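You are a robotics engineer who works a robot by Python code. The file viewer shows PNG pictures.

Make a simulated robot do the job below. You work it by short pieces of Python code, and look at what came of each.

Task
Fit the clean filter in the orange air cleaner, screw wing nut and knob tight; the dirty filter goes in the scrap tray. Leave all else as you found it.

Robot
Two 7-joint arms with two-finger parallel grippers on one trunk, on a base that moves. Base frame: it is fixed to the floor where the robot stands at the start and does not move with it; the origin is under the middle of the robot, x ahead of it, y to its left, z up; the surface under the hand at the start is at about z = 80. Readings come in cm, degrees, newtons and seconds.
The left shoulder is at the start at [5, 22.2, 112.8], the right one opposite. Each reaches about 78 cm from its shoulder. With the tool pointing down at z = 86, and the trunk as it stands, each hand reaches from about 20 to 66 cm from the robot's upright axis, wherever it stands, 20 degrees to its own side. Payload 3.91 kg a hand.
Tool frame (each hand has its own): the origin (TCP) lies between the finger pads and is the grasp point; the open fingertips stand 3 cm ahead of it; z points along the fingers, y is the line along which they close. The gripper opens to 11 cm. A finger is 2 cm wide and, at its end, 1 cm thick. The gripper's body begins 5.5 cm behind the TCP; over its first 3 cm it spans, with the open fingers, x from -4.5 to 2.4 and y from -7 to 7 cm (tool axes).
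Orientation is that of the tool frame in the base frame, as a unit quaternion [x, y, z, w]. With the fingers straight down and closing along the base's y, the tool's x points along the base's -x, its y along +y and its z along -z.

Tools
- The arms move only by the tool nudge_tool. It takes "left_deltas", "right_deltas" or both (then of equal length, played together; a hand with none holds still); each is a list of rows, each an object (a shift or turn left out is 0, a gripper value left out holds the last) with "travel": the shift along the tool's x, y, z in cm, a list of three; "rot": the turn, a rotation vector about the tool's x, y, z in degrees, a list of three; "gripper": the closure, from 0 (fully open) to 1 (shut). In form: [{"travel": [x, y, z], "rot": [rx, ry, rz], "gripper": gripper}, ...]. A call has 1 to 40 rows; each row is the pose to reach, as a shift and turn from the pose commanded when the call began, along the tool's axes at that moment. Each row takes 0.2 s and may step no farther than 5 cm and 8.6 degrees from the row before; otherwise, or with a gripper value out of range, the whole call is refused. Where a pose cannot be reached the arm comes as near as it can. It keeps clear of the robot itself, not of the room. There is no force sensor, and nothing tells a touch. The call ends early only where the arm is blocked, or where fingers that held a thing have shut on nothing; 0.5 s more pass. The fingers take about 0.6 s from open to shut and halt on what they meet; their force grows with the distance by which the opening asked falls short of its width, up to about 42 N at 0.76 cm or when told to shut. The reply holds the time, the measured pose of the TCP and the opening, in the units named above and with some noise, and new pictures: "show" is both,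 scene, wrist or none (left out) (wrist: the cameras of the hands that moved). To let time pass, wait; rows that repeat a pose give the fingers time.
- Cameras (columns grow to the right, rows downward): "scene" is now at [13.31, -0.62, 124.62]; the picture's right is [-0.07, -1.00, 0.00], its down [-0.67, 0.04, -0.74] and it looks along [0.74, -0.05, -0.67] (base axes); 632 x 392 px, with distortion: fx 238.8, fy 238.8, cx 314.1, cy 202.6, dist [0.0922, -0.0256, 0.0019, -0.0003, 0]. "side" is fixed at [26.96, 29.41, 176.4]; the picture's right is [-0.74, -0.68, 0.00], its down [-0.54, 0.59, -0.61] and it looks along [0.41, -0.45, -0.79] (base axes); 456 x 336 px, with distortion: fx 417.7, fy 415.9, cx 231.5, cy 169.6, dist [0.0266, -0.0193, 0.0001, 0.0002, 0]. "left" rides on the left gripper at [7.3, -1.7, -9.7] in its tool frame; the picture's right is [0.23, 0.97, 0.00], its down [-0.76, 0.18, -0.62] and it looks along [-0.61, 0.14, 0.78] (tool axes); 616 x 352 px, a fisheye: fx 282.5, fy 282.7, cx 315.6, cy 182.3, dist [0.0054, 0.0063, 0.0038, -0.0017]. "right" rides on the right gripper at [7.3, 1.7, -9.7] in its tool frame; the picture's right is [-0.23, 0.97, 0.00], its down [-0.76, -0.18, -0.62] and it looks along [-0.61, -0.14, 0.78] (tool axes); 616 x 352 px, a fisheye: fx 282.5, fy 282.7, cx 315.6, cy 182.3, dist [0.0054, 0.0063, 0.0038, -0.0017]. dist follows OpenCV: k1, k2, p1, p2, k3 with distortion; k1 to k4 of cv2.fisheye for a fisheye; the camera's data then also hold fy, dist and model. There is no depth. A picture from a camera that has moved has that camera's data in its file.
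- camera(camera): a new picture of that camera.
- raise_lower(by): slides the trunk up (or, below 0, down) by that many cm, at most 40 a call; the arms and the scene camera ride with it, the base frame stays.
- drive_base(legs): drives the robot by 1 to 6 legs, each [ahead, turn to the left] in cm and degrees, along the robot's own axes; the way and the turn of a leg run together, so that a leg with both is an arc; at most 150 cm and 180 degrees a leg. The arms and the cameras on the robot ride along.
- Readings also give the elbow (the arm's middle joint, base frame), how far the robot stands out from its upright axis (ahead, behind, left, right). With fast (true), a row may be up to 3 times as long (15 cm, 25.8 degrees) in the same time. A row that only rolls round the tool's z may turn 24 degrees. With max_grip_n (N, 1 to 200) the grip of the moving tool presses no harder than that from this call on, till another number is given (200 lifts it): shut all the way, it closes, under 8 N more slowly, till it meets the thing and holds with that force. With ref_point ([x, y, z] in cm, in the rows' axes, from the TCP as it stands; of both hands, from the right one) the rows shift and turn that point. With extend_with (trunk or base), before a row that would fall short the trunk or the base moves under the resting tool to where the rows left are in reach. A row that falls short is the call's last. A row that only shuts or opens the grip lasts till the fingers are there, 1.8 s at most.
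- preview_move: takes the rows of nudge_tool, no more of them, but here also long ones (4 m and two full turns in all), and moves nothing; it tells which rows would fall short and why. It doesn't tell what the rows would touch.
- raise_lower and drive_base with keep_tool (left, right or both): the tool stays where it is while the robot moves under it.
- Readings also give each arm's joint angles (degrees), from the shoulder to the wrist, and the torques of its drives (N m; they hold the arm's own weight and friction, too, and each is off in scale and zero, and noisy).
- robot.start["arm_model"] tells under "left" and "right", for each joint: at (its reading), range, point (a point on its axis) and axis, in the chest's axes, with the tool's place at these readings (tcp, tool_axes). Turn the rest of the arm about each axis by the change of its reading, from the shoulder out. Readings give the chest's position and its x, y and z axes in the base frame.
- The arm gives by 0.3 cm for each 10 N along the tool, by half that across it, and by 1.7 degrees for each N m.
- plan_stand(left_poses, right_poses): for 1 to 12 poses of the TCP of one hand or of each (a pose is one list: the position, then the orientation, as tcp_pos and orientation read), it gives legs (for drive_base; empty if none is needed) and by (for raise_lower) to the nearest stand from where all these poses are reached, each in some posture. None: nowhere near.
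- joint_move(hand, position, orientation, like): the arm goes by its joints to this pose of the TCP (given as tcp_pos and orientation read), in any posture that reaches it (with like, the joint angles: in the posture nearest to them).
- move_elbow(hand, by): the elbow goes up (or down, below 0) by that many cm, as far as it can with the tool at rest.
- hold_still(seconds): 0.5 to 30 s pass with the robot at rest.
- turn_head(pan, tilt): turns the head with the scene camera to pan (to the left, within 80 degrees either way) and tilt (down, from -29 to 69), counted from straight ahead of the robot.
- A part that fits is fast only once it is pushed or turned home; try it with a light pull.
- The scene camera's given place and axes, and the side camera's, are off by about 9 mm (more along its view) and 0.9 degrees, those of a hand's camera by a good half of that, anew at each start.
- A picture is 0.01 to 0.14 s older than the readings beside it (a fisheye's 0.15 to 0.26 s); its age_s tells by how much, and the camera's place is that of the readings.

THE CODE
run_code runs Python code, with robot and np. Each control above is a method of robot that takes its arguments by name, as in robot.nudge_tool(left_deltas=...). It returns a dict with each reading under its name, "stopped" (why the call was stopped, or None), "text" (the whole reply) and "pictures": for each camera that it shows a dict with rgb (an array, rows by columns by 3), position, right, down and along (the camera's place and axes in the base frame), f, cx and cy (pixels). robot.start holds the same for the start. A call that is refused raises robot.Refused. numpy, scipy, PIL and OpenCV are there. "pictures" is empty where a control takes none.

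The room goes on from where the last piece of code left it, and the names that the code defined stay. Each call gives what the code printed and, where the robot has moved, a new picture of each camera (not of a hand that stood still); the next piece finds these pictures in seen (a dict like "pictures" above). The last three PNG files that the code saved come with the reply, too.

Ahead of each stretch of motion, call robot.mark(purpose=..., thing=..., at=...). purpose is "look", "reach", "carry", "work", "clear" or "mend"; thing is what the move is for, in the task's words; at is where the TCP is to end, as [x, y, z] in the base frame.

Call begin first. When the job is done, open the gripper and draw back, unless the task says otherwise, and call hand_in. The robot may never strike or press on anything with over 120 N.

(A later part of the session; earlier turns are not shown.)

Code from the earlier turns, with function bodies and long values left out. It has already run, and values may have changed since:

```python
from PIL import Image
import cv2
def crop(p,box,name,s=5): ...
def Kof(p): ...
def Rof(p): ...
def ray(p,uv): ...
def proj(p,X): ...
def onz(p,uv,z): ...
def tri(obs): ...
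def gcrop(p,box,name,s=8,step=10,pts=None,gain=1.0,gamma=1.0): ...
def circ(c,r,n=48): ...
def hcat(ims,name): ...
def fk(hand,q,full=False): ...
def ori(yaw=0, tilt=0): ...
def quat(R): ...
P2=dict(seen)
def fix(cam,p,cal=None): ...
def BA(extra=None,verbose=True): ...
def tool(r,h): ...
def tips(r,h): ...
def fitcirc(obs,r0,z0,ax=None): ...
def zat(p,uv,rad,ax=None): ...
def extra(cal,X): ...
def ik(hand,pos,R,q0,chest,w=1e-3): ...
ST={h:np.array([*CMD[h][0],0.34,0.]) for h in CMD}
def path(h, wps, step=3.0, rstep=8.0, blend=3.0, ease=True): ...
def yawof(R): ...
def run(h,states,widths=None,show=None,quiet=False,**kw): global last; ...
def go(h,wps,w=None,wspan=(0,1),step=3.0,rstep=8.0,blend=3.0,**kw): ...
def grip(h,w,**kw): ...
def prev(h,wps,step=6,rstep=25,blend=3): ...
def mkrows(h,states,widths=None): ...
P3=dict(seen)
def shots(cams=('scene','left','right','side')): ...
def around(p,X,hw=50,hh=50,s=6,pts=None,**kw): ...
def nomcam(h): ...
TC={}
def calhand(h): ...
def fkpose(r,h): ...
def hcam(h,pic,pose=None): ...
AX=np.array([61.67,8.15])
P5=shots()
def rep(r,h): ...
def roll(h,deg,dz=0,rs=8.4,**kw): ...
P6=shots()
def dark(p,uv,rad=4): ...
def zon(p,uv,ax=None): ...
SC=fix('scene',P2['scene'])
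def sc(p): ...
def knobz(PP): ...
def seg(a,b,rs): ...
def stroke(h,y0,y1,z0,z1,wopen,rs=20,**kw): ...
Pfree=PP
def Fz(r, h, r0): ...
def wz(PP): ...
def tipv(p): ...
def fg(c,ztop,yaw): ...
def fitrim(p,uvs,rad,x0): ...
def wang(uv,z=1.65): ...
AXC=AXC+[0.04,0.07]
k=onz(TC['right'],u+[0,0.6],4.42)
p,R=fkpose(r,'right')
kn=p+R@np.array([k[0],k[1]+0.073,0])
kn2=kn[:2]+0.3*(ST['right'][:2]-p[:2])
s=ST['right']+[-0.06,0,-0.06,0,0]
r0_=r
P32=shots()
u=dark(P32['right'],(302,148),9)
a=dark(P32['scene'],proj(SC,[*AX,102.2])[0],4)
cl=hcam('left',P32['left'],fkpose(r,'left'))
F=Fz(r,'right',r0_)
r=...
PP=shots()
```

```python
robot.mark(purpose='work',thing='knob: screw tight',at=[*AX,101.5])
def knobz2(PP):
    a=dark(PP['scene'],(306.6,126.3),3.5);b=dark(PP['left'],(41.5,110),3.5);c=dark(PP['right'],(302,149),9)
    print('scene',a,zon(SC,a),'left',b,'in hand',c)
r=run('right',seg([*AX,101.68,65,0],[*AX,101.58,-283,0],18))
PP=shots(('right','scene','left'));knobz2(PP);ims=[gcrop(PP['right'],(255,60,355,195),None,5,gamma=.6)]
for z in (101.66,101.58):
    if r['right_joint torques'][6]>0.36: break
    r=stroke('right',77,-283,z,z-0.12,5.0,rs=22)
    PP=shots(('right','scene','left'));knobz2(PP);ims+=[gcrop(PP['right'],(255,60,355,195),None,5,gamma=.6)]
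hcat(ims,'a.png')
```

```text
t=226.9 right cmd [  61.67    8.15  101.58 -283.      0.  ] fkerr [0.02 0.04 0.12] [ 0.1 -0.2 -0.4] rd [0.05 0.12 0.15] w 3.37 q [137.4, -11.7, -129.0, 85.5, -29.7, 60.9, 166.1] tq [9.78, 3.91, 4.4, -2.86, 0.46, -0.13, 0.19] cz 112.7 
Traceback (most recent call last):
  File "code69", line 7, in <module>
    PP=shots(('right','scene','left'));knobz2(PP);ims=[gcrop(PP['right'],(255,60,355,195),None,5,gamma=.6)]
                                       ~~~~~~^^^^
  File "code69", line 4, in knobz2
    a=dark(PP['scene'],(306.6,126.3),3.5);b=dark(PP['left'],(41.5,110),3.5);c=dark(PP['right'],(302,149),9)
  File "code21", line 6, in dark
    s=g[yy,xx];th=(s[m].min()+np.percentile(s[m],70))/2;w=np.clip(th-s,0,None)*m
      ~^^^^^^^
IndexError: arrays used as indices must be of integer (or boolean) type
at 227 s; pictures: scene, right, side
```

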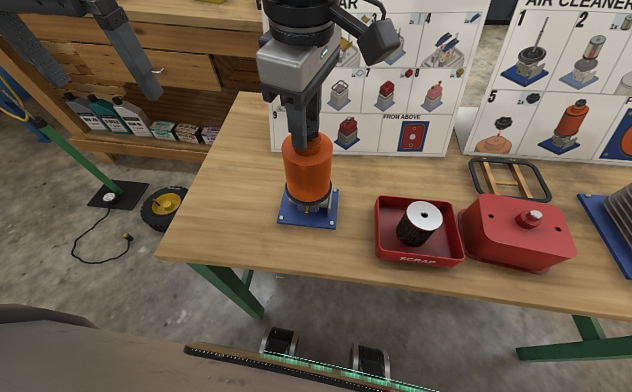

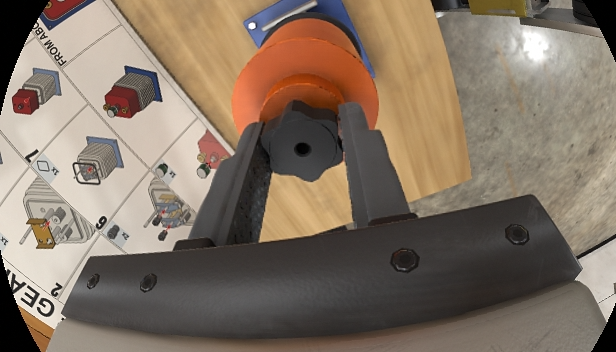

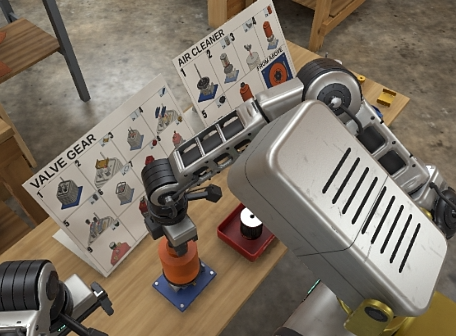

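```python
ims=[gcrop(PP['right'],(255,60,355,195),None,5,gamma=.6)]
for z in (101.66,101.58):
    if r['right_joint torques'][6]>0.36: break
    r=stroke('right',75,-285,z,z-0.12,5.0,rs=22)
    PP=shots(('right','scene','left'));print(dark(PP['right'],(302,149),9));ims+=[gcrop(PP['right'],(255,60,355,195),None,5,gamma=.6)]
hcat(ims,'a.png')
```

```text
t=235.5 right cmd [  61.67    8.15  101.54 -285.      0.  ] fkerr [0.02 0.01 0.07] [-0.  -0.3 -0.1] rd [0.08 0.1  0.26] w 3.37 q [136.9, -11.4, -128.5, 85.6, -30.8, 61.1, 168.5] tq [10.18, 4.14, 4.03, -2.77, 0.4, -0.16, 0.17] cz 112.73 
[302.02 148.52]
t=244.1 right cmd [  61.67    8.15  101.46 -285.      0.  ] fkerr [ 0.02 -0.05  0.18] [ 0.2 -0.4 -0.2] rd [-0.03  0.07  0.03] w 3.37 q [136.0, -10.4, -127.3, 85.9, -32.8, 61.5, 169.8] tq [9.72, 3.95, 3.9, -3.01, 0.29, 0.46, 0.11] cz 112.64 
[301.97 150.22]
at 244 s; pictures: scene, side, a.png
```

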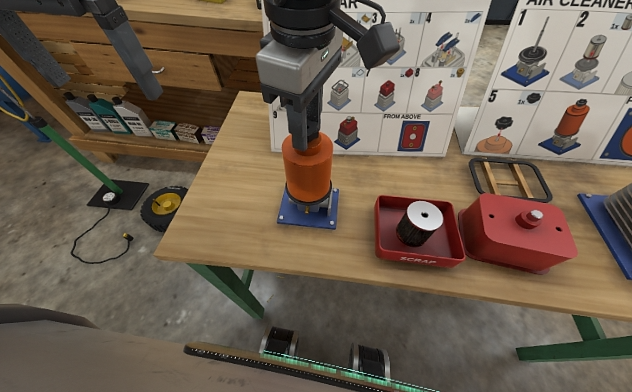

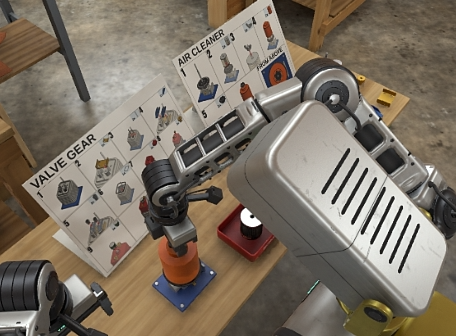

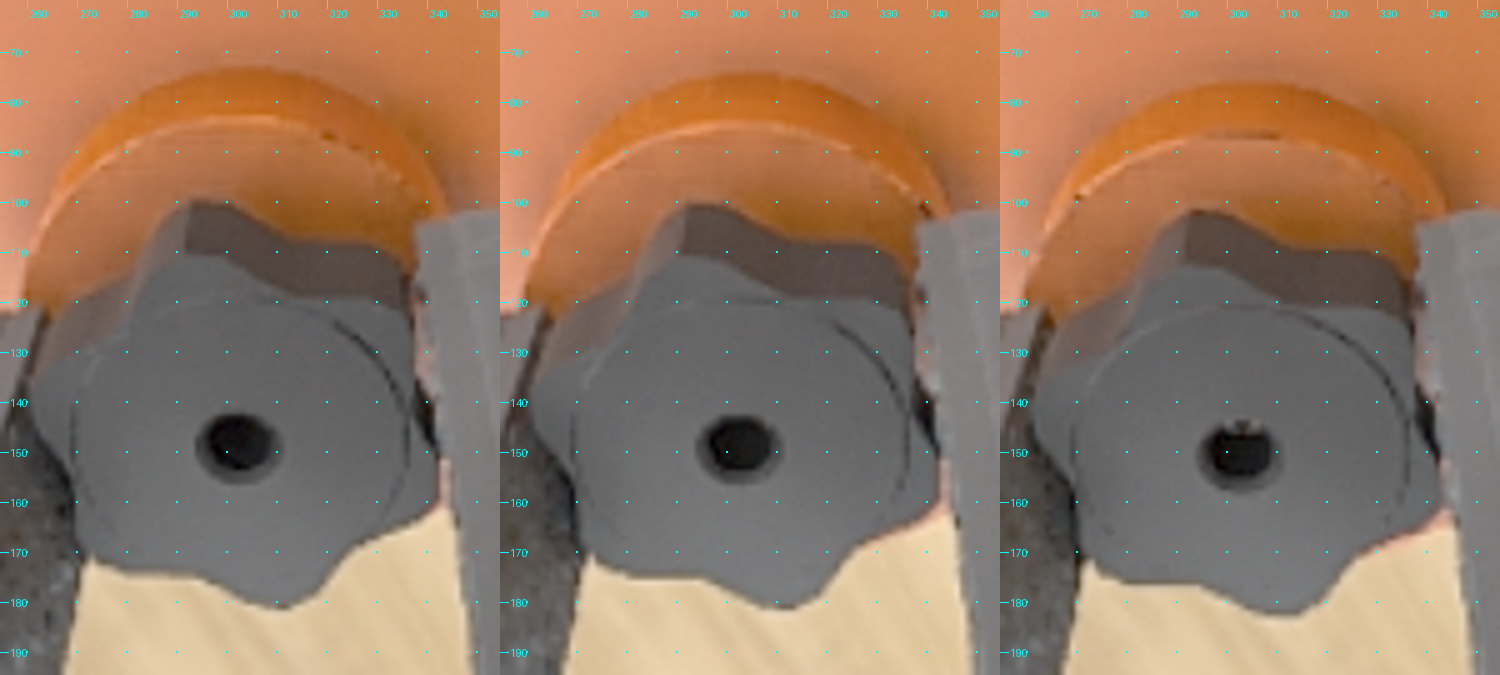

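```python
r=stroke('right',75,-40,101.55,101.48,5.0,rs=15,max_grip_n=22)
for i in range(8):
    if r['right_joint torques'][6]>0.34: break
    r=roll('right',-30,dz=-0.007,rs=10)
PP=shots();Pk1=PP;rk1=r
hcat([gcrop(PP['right'],(255,60,355,195),None,6,gamma=.6),gcrop(P5['right'],(255,60,355,195),None,6,gamma=.6)],'a.png')
```

```text
t=251.3 right cmd [ 61.67   8.15 101.48 -40.     0.  ] fkerr [ 0.05 -0.11  0.16] [-0.  -0.   0.3] rd [-0.01 -0.07  0.09] w 3.4 q [107.7, 0.7, -95.0, 85.6, -72.0, 86.8, -56.3] tq [12.5, -0.89, 6.67, -0.93, 0.26, -0.65, 0.16] cz 112.68 
t=252.5 right cmd [ 61.67   8.15 101.47 -70.     0.  ] fkerr [ 0.01 -0.18  0.2 ] [-0.2 -0.   0.3] rd [-0.05 -0.1   0.1 ] w 3.4 q [110.6, 0.4, -98.2, 85.7, -68.8, 84.2, -27.3] tq [12.93, -0.04, 7.13, -1.24, 0.33, -0.71, 0.17] cz 112.66 
t=253.8 right cmd [  61.67    8.15  101.47 -100.      0.  ] fkerr [ 0.02 -0.17  0.21] [-0.2  0.   0.2] rd [-0.05 -0.09  0.19] w 3.4 q [112.8, 0.0, -100.7, 85.6, -66.2, 82.1, 1.9] tq [12.83, 0.37, 6.65, -2.05, 0.1, -0.75, 0.16] cz 112.66 
t=255.1 right cmd [  61.67    8.15  101.46 -130.      0.  ] fkerr [ 0.02 -0.14  0.06] [-0.3  0.1  0.2] rd [-0.09 -0.06  0.19] w 3.4 q [115.7, -0.8, -104.3, 85.5, -62.6, 79.1, 30.4] tq [12.54, 0.6, 6.88, -2.47, -0.46, -1.67, 0.09] cz 112.93 
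t=256.5 right cmd [  61.67    8.15  101.45 -160.      0.  ] fkerr [-0.06 -0.16  0.06] [-0.2  0.1 -0. ] rd [-0.14 -0.13  0.15] w 3.4 q [118.6, -1.5, -107.5, 85.8, -59.1, 76.3, 59.3] tq [12.56, 1.57, 5.47, -2.84, -0.4, -0.49, 0.16] cz 112.86 
t=257.8 right cmd [  61.67    8.15  101.44 -190.      0.  ] fkerr [-0.04 -0.11  0.1 ] [-0.1  0.2 -0.1] rd [-0.14 -0.08  0.15] w 3.4 q [122.8, -3.1, -112.3, 85.6, -53.4, 72.5, 86.6] tq [12.4, 1.94, 5.82, -2.97, -0.19, -0.58, 0.22] cz 112.81 
t=259.1 right cmd [  61.67    8.15  101.44 -220.      0.  ] fkerr [-0.05 -0.08  0.13] [-0.   0.2 -0.1] rd [-0.1   0.1   0.11] w 3.4 q [126.4, -4.7, -116.4, 85.6, -48.2, 69.3, 113.9] tq [11.89, 1.9, 5.01, -3.27, -0.03, -0.53, 0.16] cz 112.81 
t=260.3 right cmd [  61.67    8.15  101.43 -250.      0.  ] fkerr [ 0.   -0.03  0.15] [0.1 0.1 0.2] rd [-0.06  0.12  0.12] w 3.4 q [130.3, -6.8, -120.9, 85.6, -42.2, 65.9, 140.1] tq [11.4, 3.05, 4.37, -2.79, 0.0, -0.13, 0.11] cz 112.81 
t=261.5 right cmd [  61.67    8.15  101.42 -280.      0.  ] fkerr [ 0.04 -0.05  0.1 ] [0.2 0.1 0. ] rd [-0.08  0.01  0.14] w 3.4 q [134.4, -9.5, -125.9, 85.6, -34.9, 62.6, 165.8] tq [10.53, 3.76, 4.03, -2.84, -0.01, 0.0, 0.15] cz 112.81
at 261 s; pictures: scene, right, side, a.png
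```

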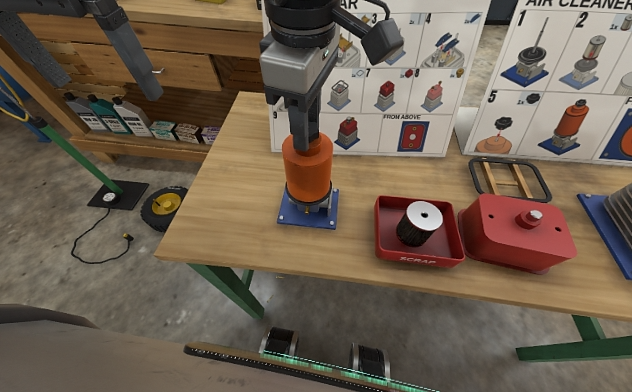

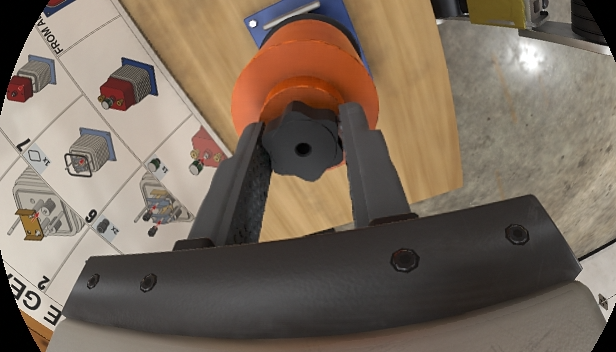

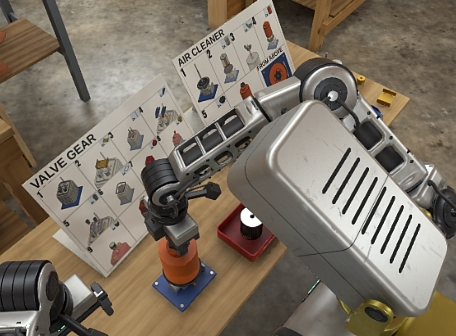

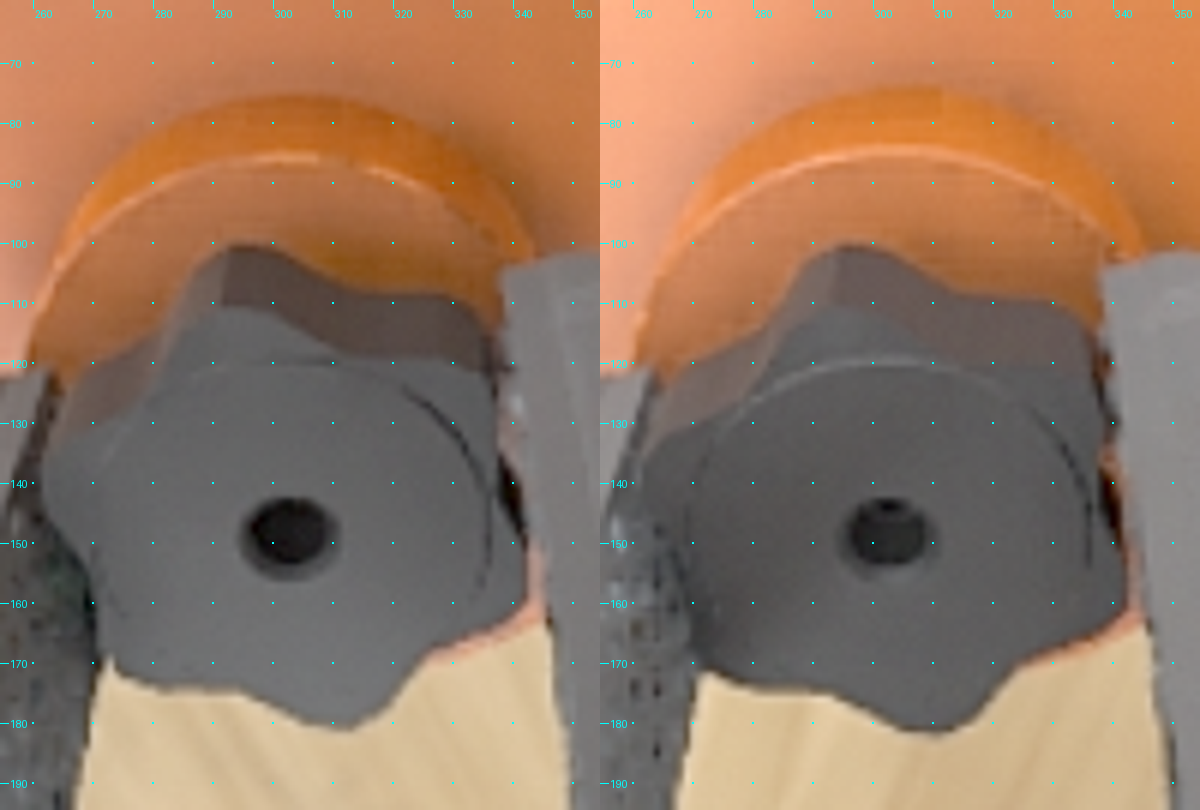

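```python
r=stroke('right',-160,-190,101.5,101.45,5.0,rs=8)
for i in range(4):
    if r['right_joint torques'][6]>0.34: break
    r=roll('right',-22,dz=-0.005,rs=7)
PP=shots();Pk1=PP;rk1=r
hcat([gcrop(PP['right'],(255,60,355,195),None,6,gamma=.6),gcrop(P5['right'],(255,60,355,195),None,6,gamma=.6)],'a.png')
```

```text
t=266.0 right cmd [  61.67    8.15  101.45 -190.      0.  ] fkerr [ 0.05 -0.04  0.02] [-0.1 -0.1  0.6] rd [-0.04 -0.12  0.09] w 3.4 q [121.9, -2.9, -111.4, 85.5, -54.8, 73.1, 86.5] tq [11.92, 1.38, 6.19, -3.1, 0.26, -0.97, 0.38] cz 112.69
at 266 s; pictures: scene, right, side, a.png
```

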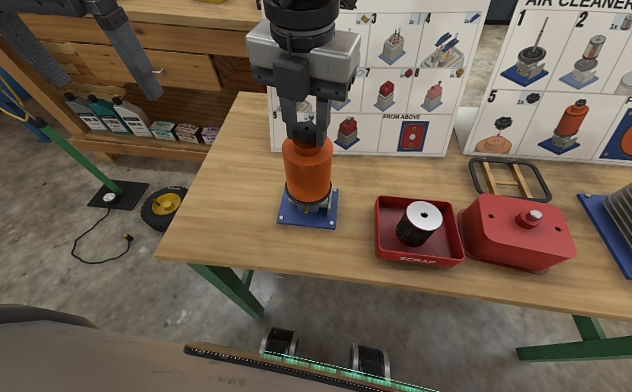

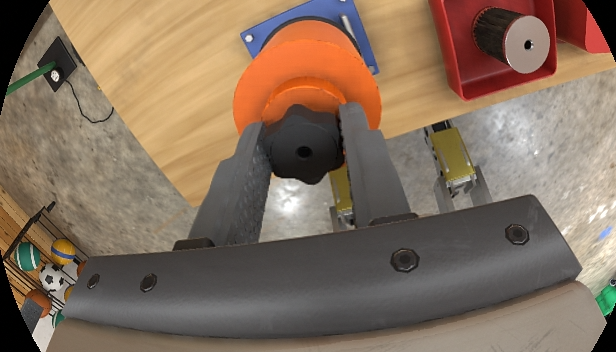

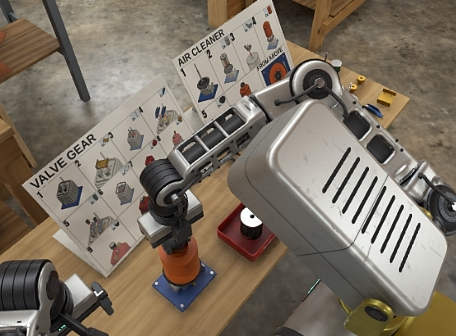

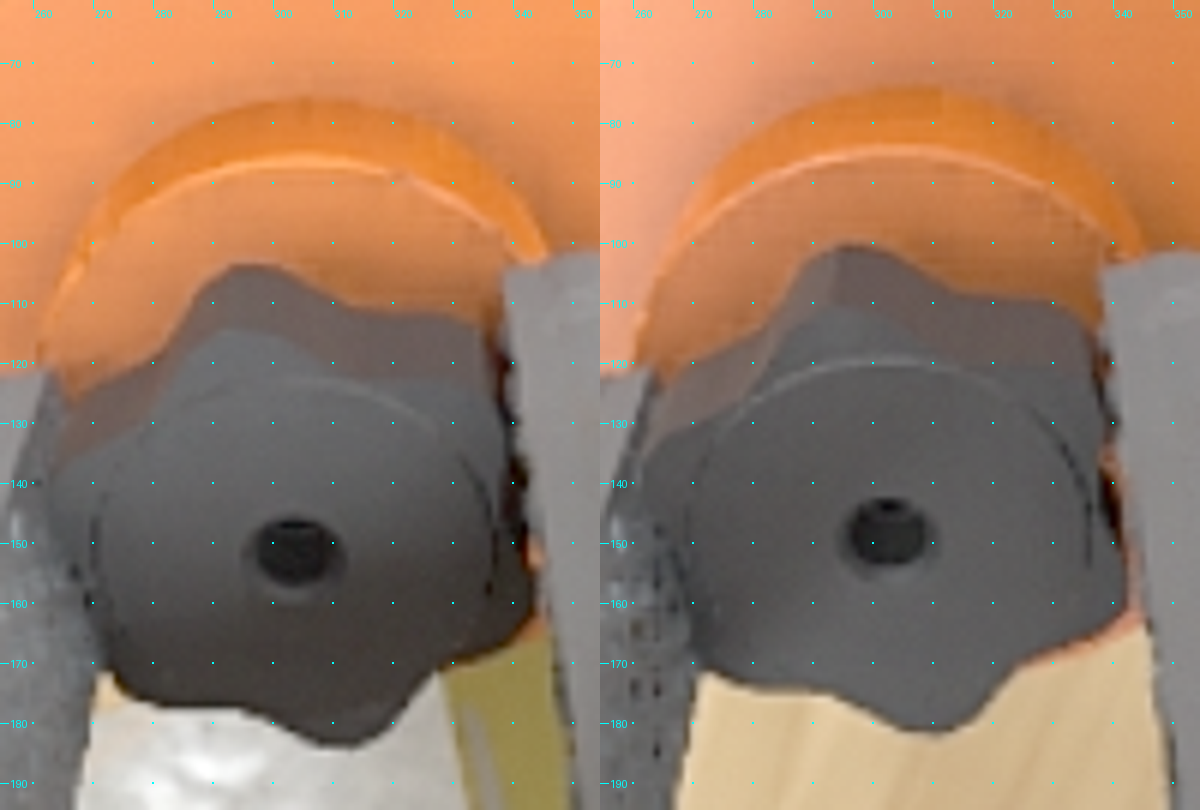

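```python
r=roll('right',-18,rs=4)
PP=shots();Pk2=PP
hcat([gcrop(Pk1['right'],(255,90,355,195),None,7,gamma=.6),gcrop(PP['right'],(255,90,355,195),None,7,gamma=.6)],'a.png')
```

```text
t=267.6 right cmd [  61.67    8.15  101.45 -208.      0.  ] fkerr [ 0.05 -0.13  0.01] [-0.1 -0.1  0.8] rd [-0.05 -0.13  0.09] w 3.4 q [124.0, -3.6, -113.8, 85.7, -52.0, 71.2, 102.9] tq [12.09, 3.44, 6.1, -3.59, 0.24, -0.49, 0.47] cz 112.69
at 268 s; pictures: scene, right, side, a.png
```

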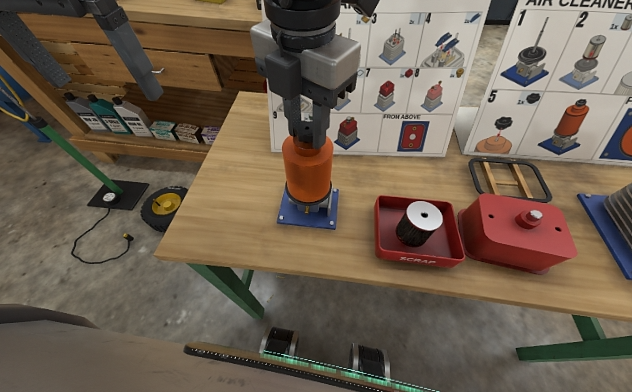

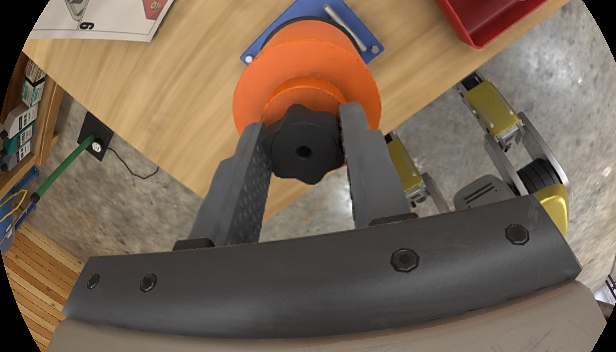

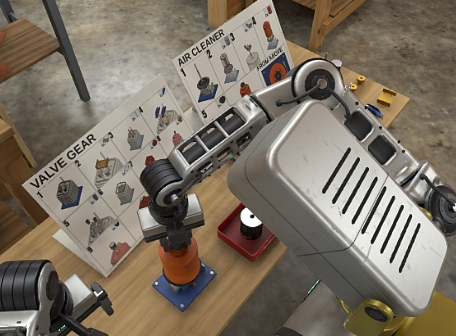

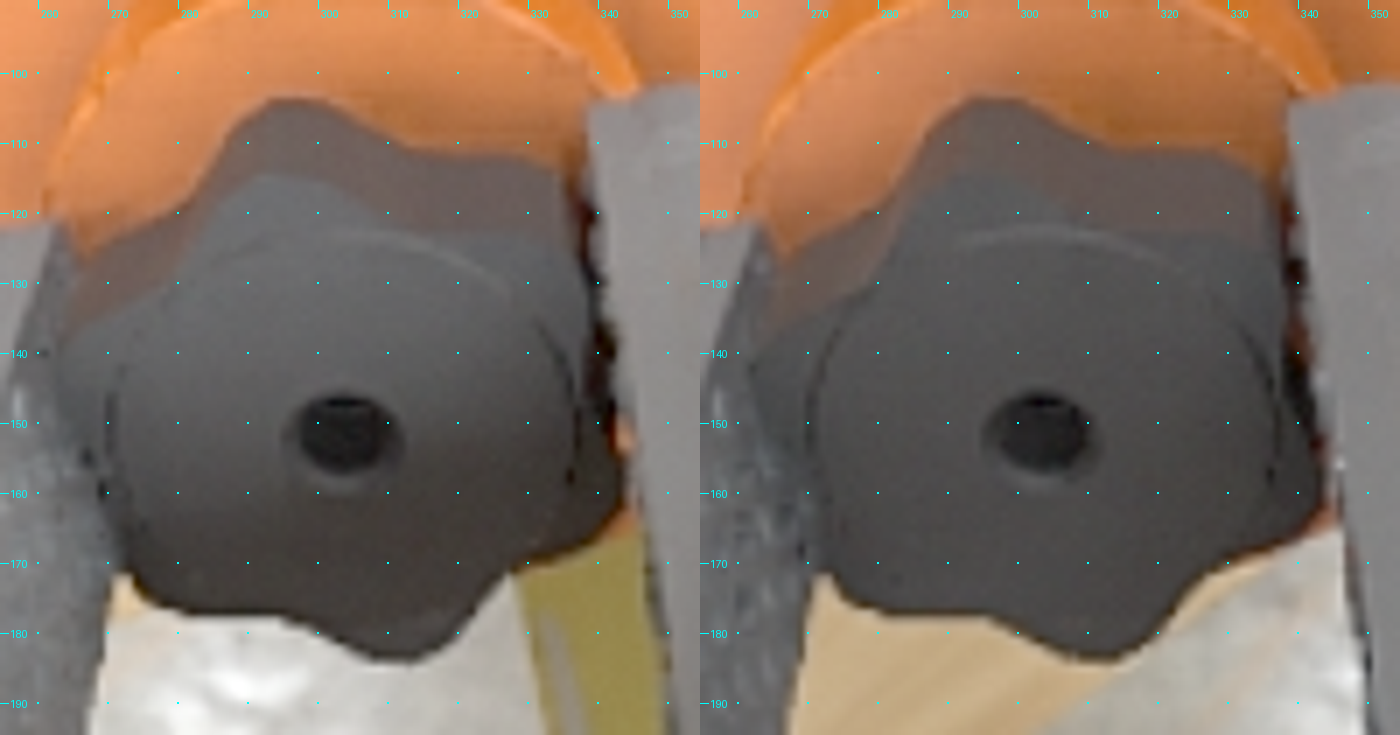

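```python
r=roll('right',-14,rs=4)
PP=shots();Pk3=PP
hcat([gcrop(Pk2['right'],(255,90,355,195),None,7,gamma=.6),gcrop(PP['right'],(255,90,355,195),None,7,gamma=.6)],'a.png')
```

```text
t=268.9 right cmd [  61.67    8.15  101.45 -222.      0.  ] fkerr [-0.   -0.09 -0.01] [-0.1 -0.1  1.1] rd [-0.08 -0.11  0.09] w 3.41 q [126.3, -4.7, -116.4, 85.8, -48.7, 69.1, 115.0] tq [11.51, 2.54, 5.61, -2.01, 0.41, -0.51, 0.4] cz 112.73
at 269 s; pictures: scene, right, side, a.png
```

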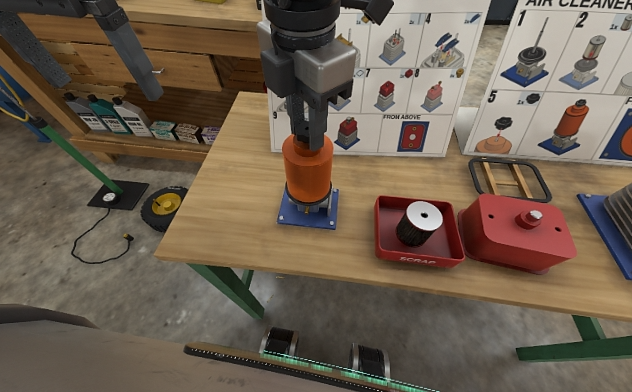

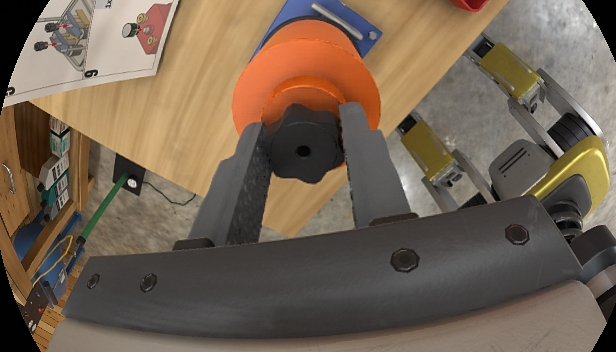

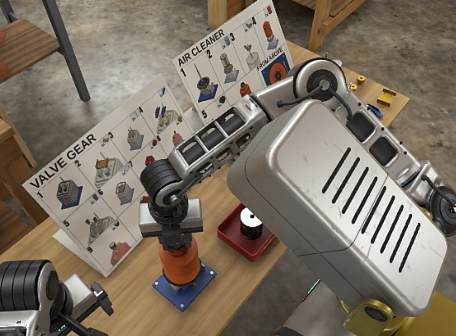

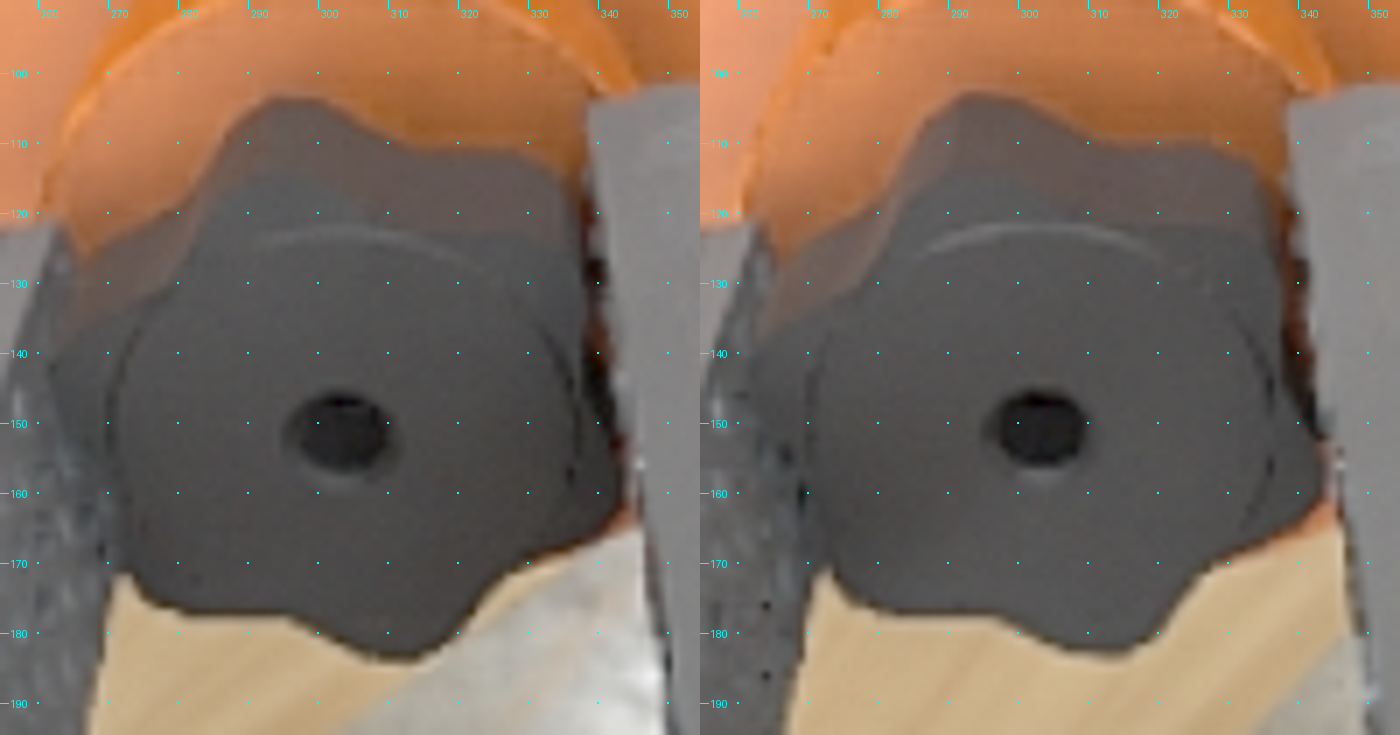

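```python
r=roll('right',-18,rs=4)
PP=shots();Pk4=PP
hcat([gcrop(Pk3['right'],(255,90,355,195),None,7,gamma=.6),gcrop(PP['right'],(255,90,355,195),None,7,gamma=.6)],'a.png')
```

```text
t=270.5 right cmd [  61.67    8.15  101.45 -240.      0.  ] fkerr [-0.11  0.06 -0.03] [-0.2 -0.   0.6] rd [-0.18  0.11 -0.05] w 3.48 q [128.7, -6.3, -119.1, 85.6, -44.9, 67.2, 131.6] tq [12.63, 3.97, 3.91, -3.71, 0.08, 0.23, 0.49] cz 112.77
at 271 s; pictures: scene, right, side, a.png
```

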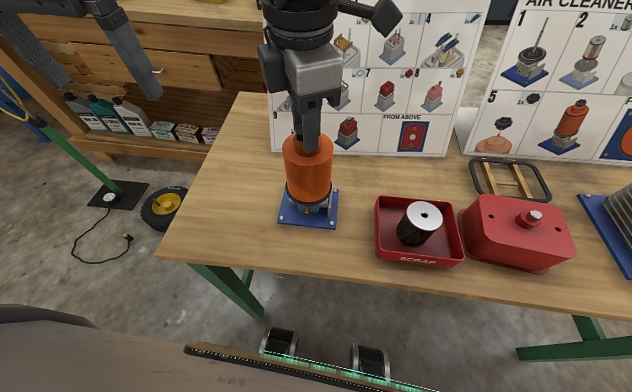

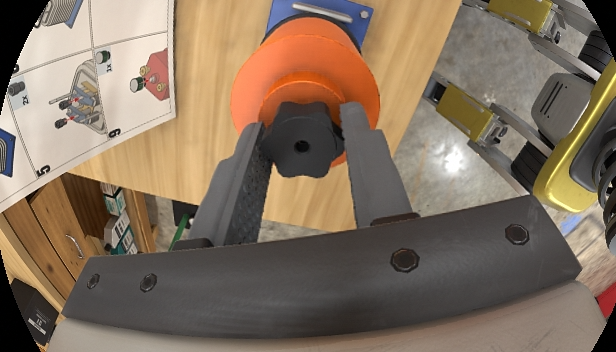

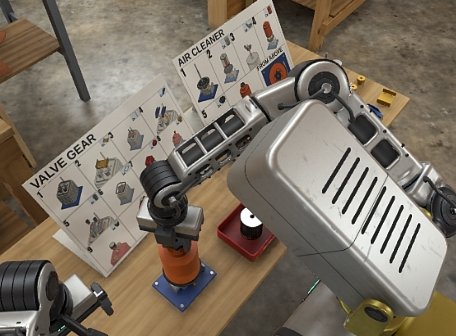

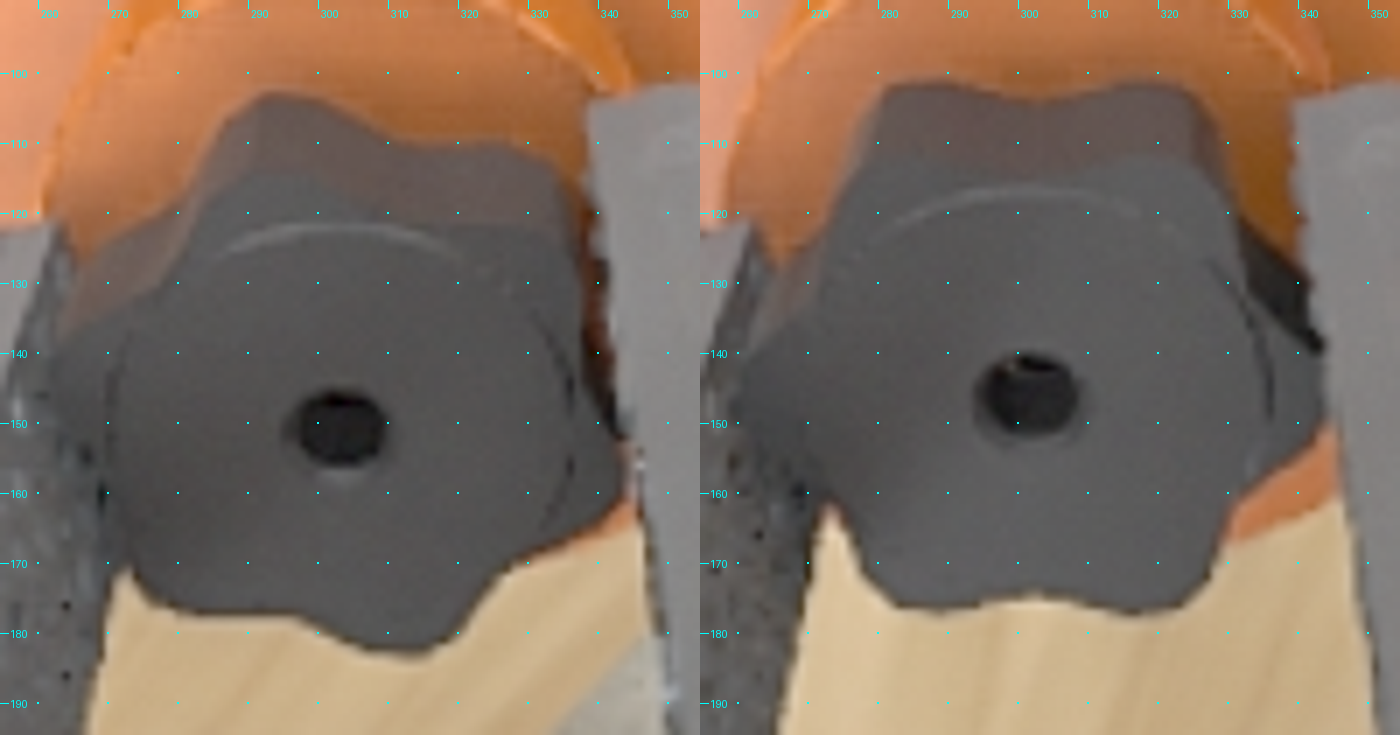

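```python
s=ST['right'].copy()
r=run('right',[s,s]+seg(s,s+[0,0,0,-16,0],4),[0]+[None]*10,max_grip_n=200)
PP=shots();Pk5=PP
hcat([gcrop(Pk4['right'],(255,90,355,195),None,7,gamma=.6),gcrop(PP['right'],(255,90,355,195),None,7,gamma=.6)],'a.png')
```

```text
t=272.6 right cmd [  61.67    8.15  101.45 -256.      0.  ] fkerr [-0.03 -0.02  0.02] [-0.1 -0.   0.2] rd [-0.12  0.04  0.11] w 3.39 q [130.9, -7.4, -121.7, 85.6, -41.3, 65.4, 145.7] tq [12.81, 4.86, 4.83, -3.68, -0.23, -0.45, 0.39] cz 112.77
at 273 s; pictures: scene, right, side, a.png
```

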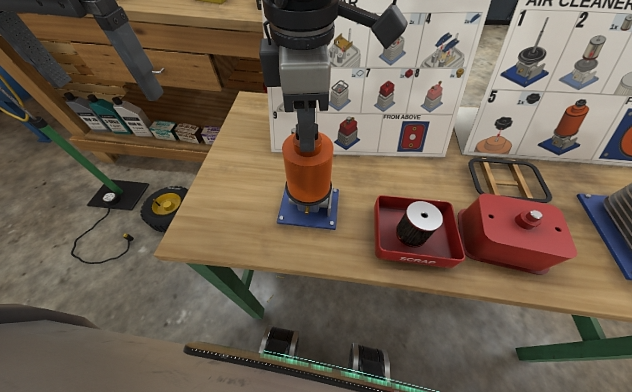

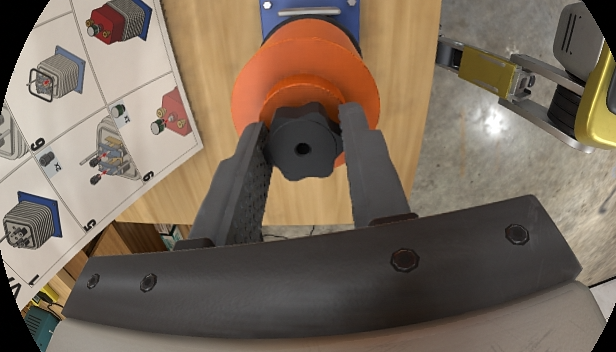

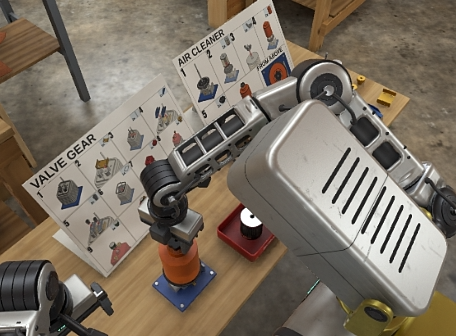

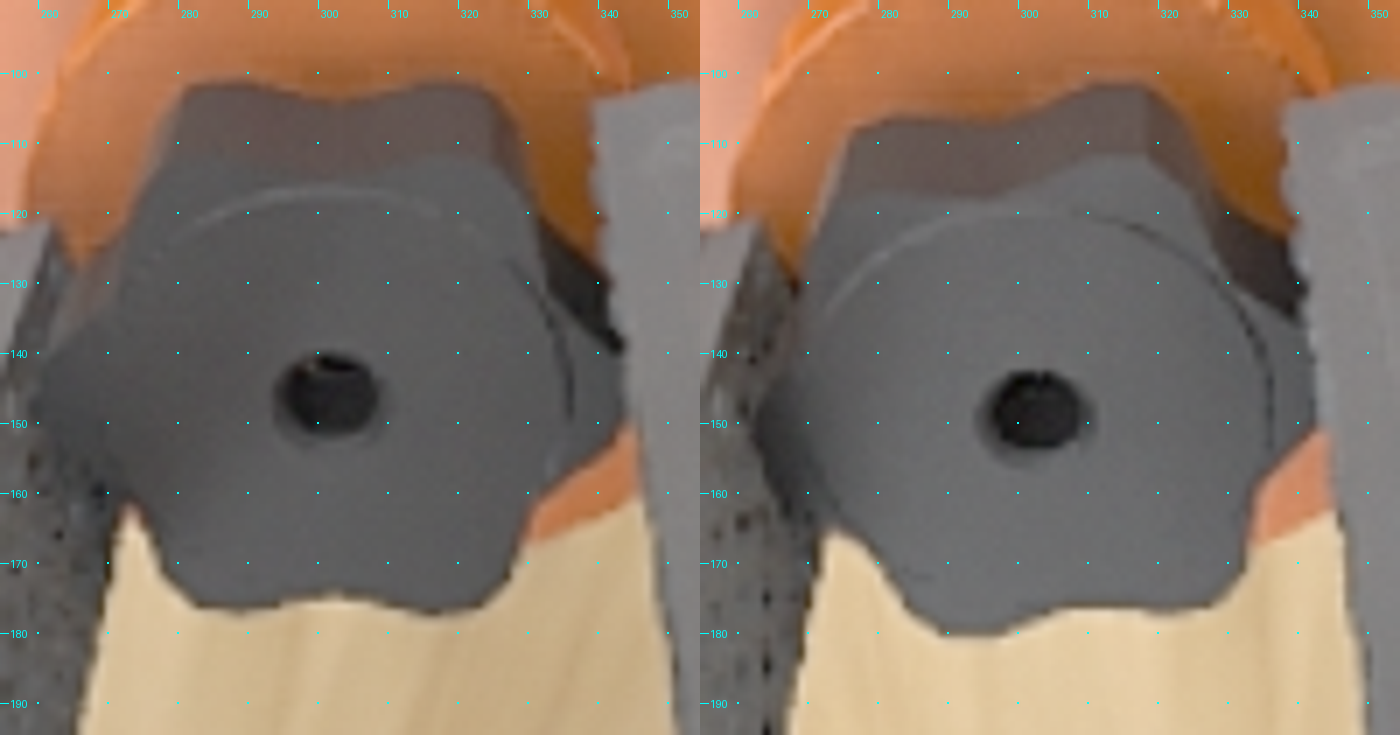

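```python
r=roll('right',-10,rs=3)
PP=shots();Pk6=PP
hcat([gcrop(Pk5['right'],(255,90,355,195),None,7,gamma=.6),gcrop(PP['right'],(255,90,355,195),None,7,gamma=.6)],'a.png')
def lobephase(p):
    T=TC['right'];u=dark(p,(302,149),9);c=onz(T,u+[0,.7],1.42);g=p['rgb'].astype(np.float32).mean(2)
    A=np.arange(140,221,1.);rr=np.linspace(1.2,2.1,46);out=[]
    for a in A:
        uv=proj(T,c+np.stack([rr*np.cos(np.radians(a)),-rr*np.sin(np.radians(a)),0*rr],1)).astype(np.float32)
        v=cv2.remap(g,uv[:,0][None],uv[:,1][None],cv2.INTER_LINEAR)[0];d=np.clip(np.diff(v),0,None)**2;out.append((d*rr[:-1]).sum()/d.sum())
    M=np.stack([np.cos(np.radians(6*A)),np.sin(np.radians(6*A)),np.ones_like(A),A-180],1);k=np.linalg.lstsq(M,np.array(out),rcond=None)[0]
    return round(np.degrees(np.arctan2(k[1],k[0]))/6,1)
for pp,y in((Pk1,-190),(Pk2,-208),(Pk3,-222),(Pk4,-240),(Pk5,-256),(Pk6,-266)):
    ph=lobephase(pp['right']);ph=(ph+10)%60-10;print(y,round(ph,1),round(y+ph,1))
```

```text
t=274.4 right cmd [  61.67    8.15  101.45 -266.      0.  ] fkerr [-0.02  0.09 -0.02] [-0.1 -0.   0.9] rd [-0.06  0.14 -0.03] w 3.41 q [132.1, -8.4, -123.2, 85.4, -39.1, 64.4, 153.7] tq [11.0, 4.45, 4.09, -2.75, 0.25, -0.04, 0.7] cz 112.78 
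-190 -0.2 -190.2
-208 -1.1 -209.1
-222 1.8 -220.2
-240 17.4 -222.6
-256 27.3 -228.7
-266 31.7 -234.3
at 274 s; pictures: scene, right, side, a.png
```

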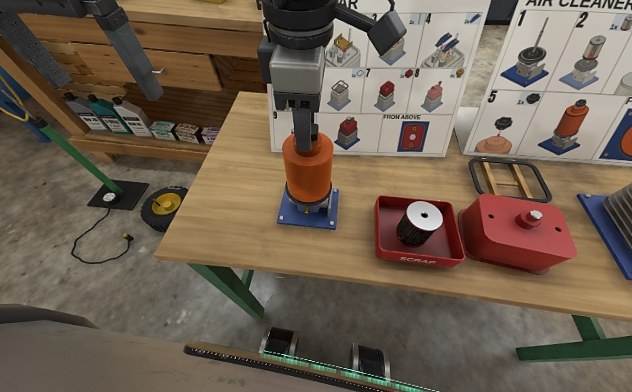

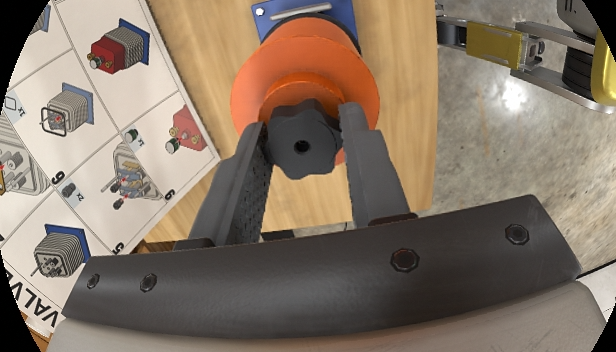

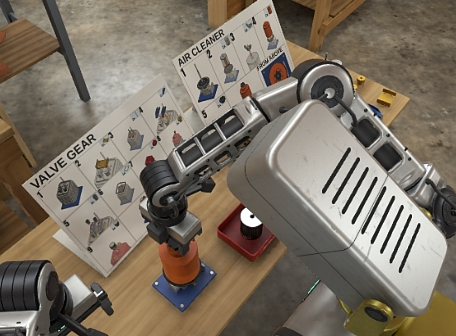

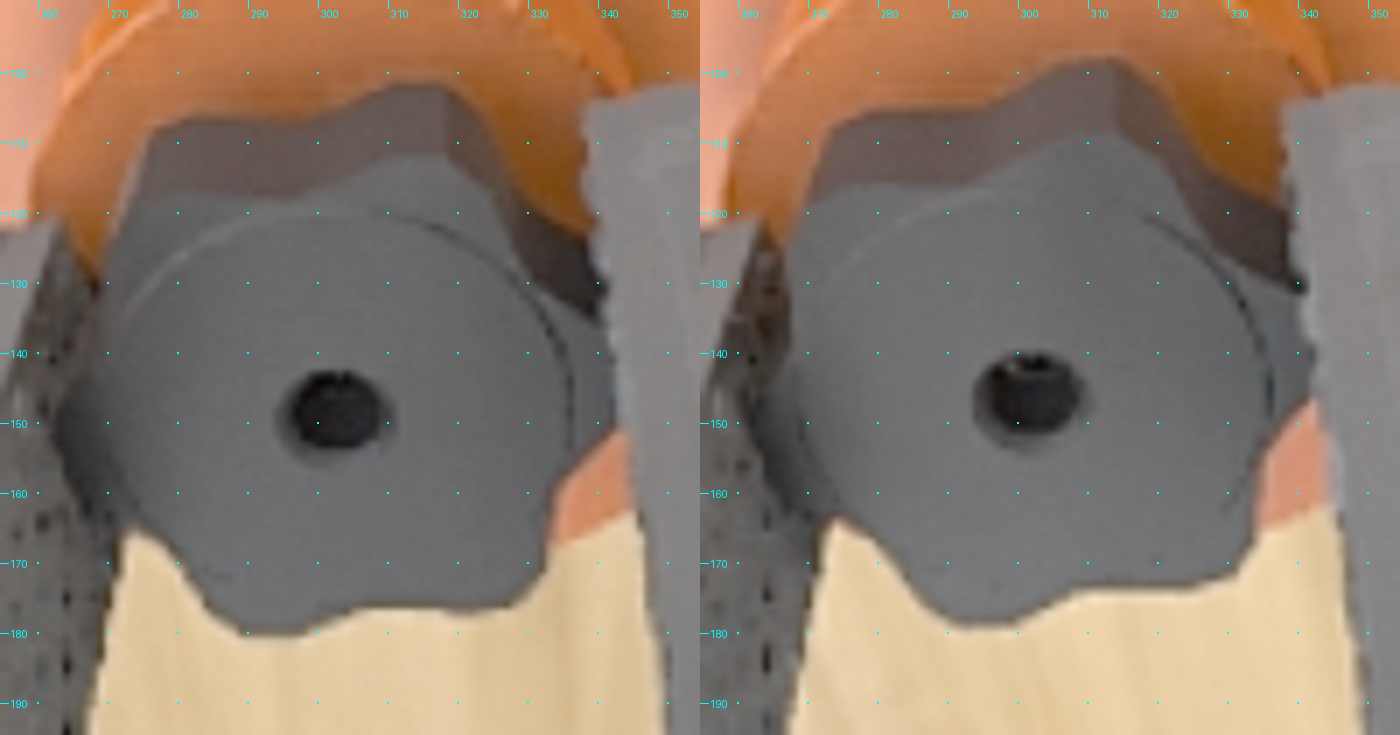

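```python
robot.mark(purpose='clear',thing='knob',at=[62,-14,110])
r=grip('right',6.0)
PP=shots(('right',));print('lobe phase after letting go',(lobephase(PP['right'])+10)%60-10)
r=go('right',[[*AX,108.5,-266,0],[62,-14,110,-266,0]],w=11,step=3,blend=3)
PE=shots()
hcat([gcrop(PE['scene'],(270,110,345,235),None,8,gamma=.8),gcrop(P2['scene'],(270,110,345,235),None,8,gamma=.8)],'a.png')
a=gcrop(PE['scene'],(150,0,632,300),None,2,50);b=gcrop(P2['scene'],(150,0,632,300),None,2,50)
o=Image.new('RGB',(a.width,a.height*2));o.paste(a,(0,0));o.paste(b,(0,a.height));o.save('b.png')
print(zon(SC,dark(PE['scene'],(306.5,127),4)),zon(SC,dark(P3['scene'],(306.5,127),4)))
hcat([gcrop(PE['left'],(25,10,195,135),None,4,20,gamma=.8),gcrop(P3['left'],(25,10,195,135),None,4,20,gamma=.8)],'c.png')
```

```text
t=275.0 right cmd [  61.67    8.15  101.45 -266.      0.  ] fkerr [-0.05  0.05 -0.1 ] [-0.  -0.  -0.1] rd [-0.29  0.2  -0.05] w 5.99 q [132.2, -8.4, -123.4, 85.6, -38.9, 64.1, 154.6] tq [11.9, 3.88, 4.38, -4.08, -0.13, 0.02, 0.16] cz 112.77 
lobe phase after letting go 32.8
t=277.6 right cmd [  62.  -14.  110. -266.    0.] fkerr [-0.37 -0.14 -0.16] [0.2 0.3 0. ] rd [-0.39 -0.09 -0.1 ] w 11.0 q [145.6, 32.2, -127.9, 107.4, -46.7, 78.0, 140.8] tq [10.71, -2.27, 4.98, -3.97, -0.23, 0.11, 0.12] cz 112.72 
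[ 61.68   8.11 100.08] [ 61.67   8.13 100.11]
at 278 s; pictures: scene, right, side, a.png, b.png, c.png
```

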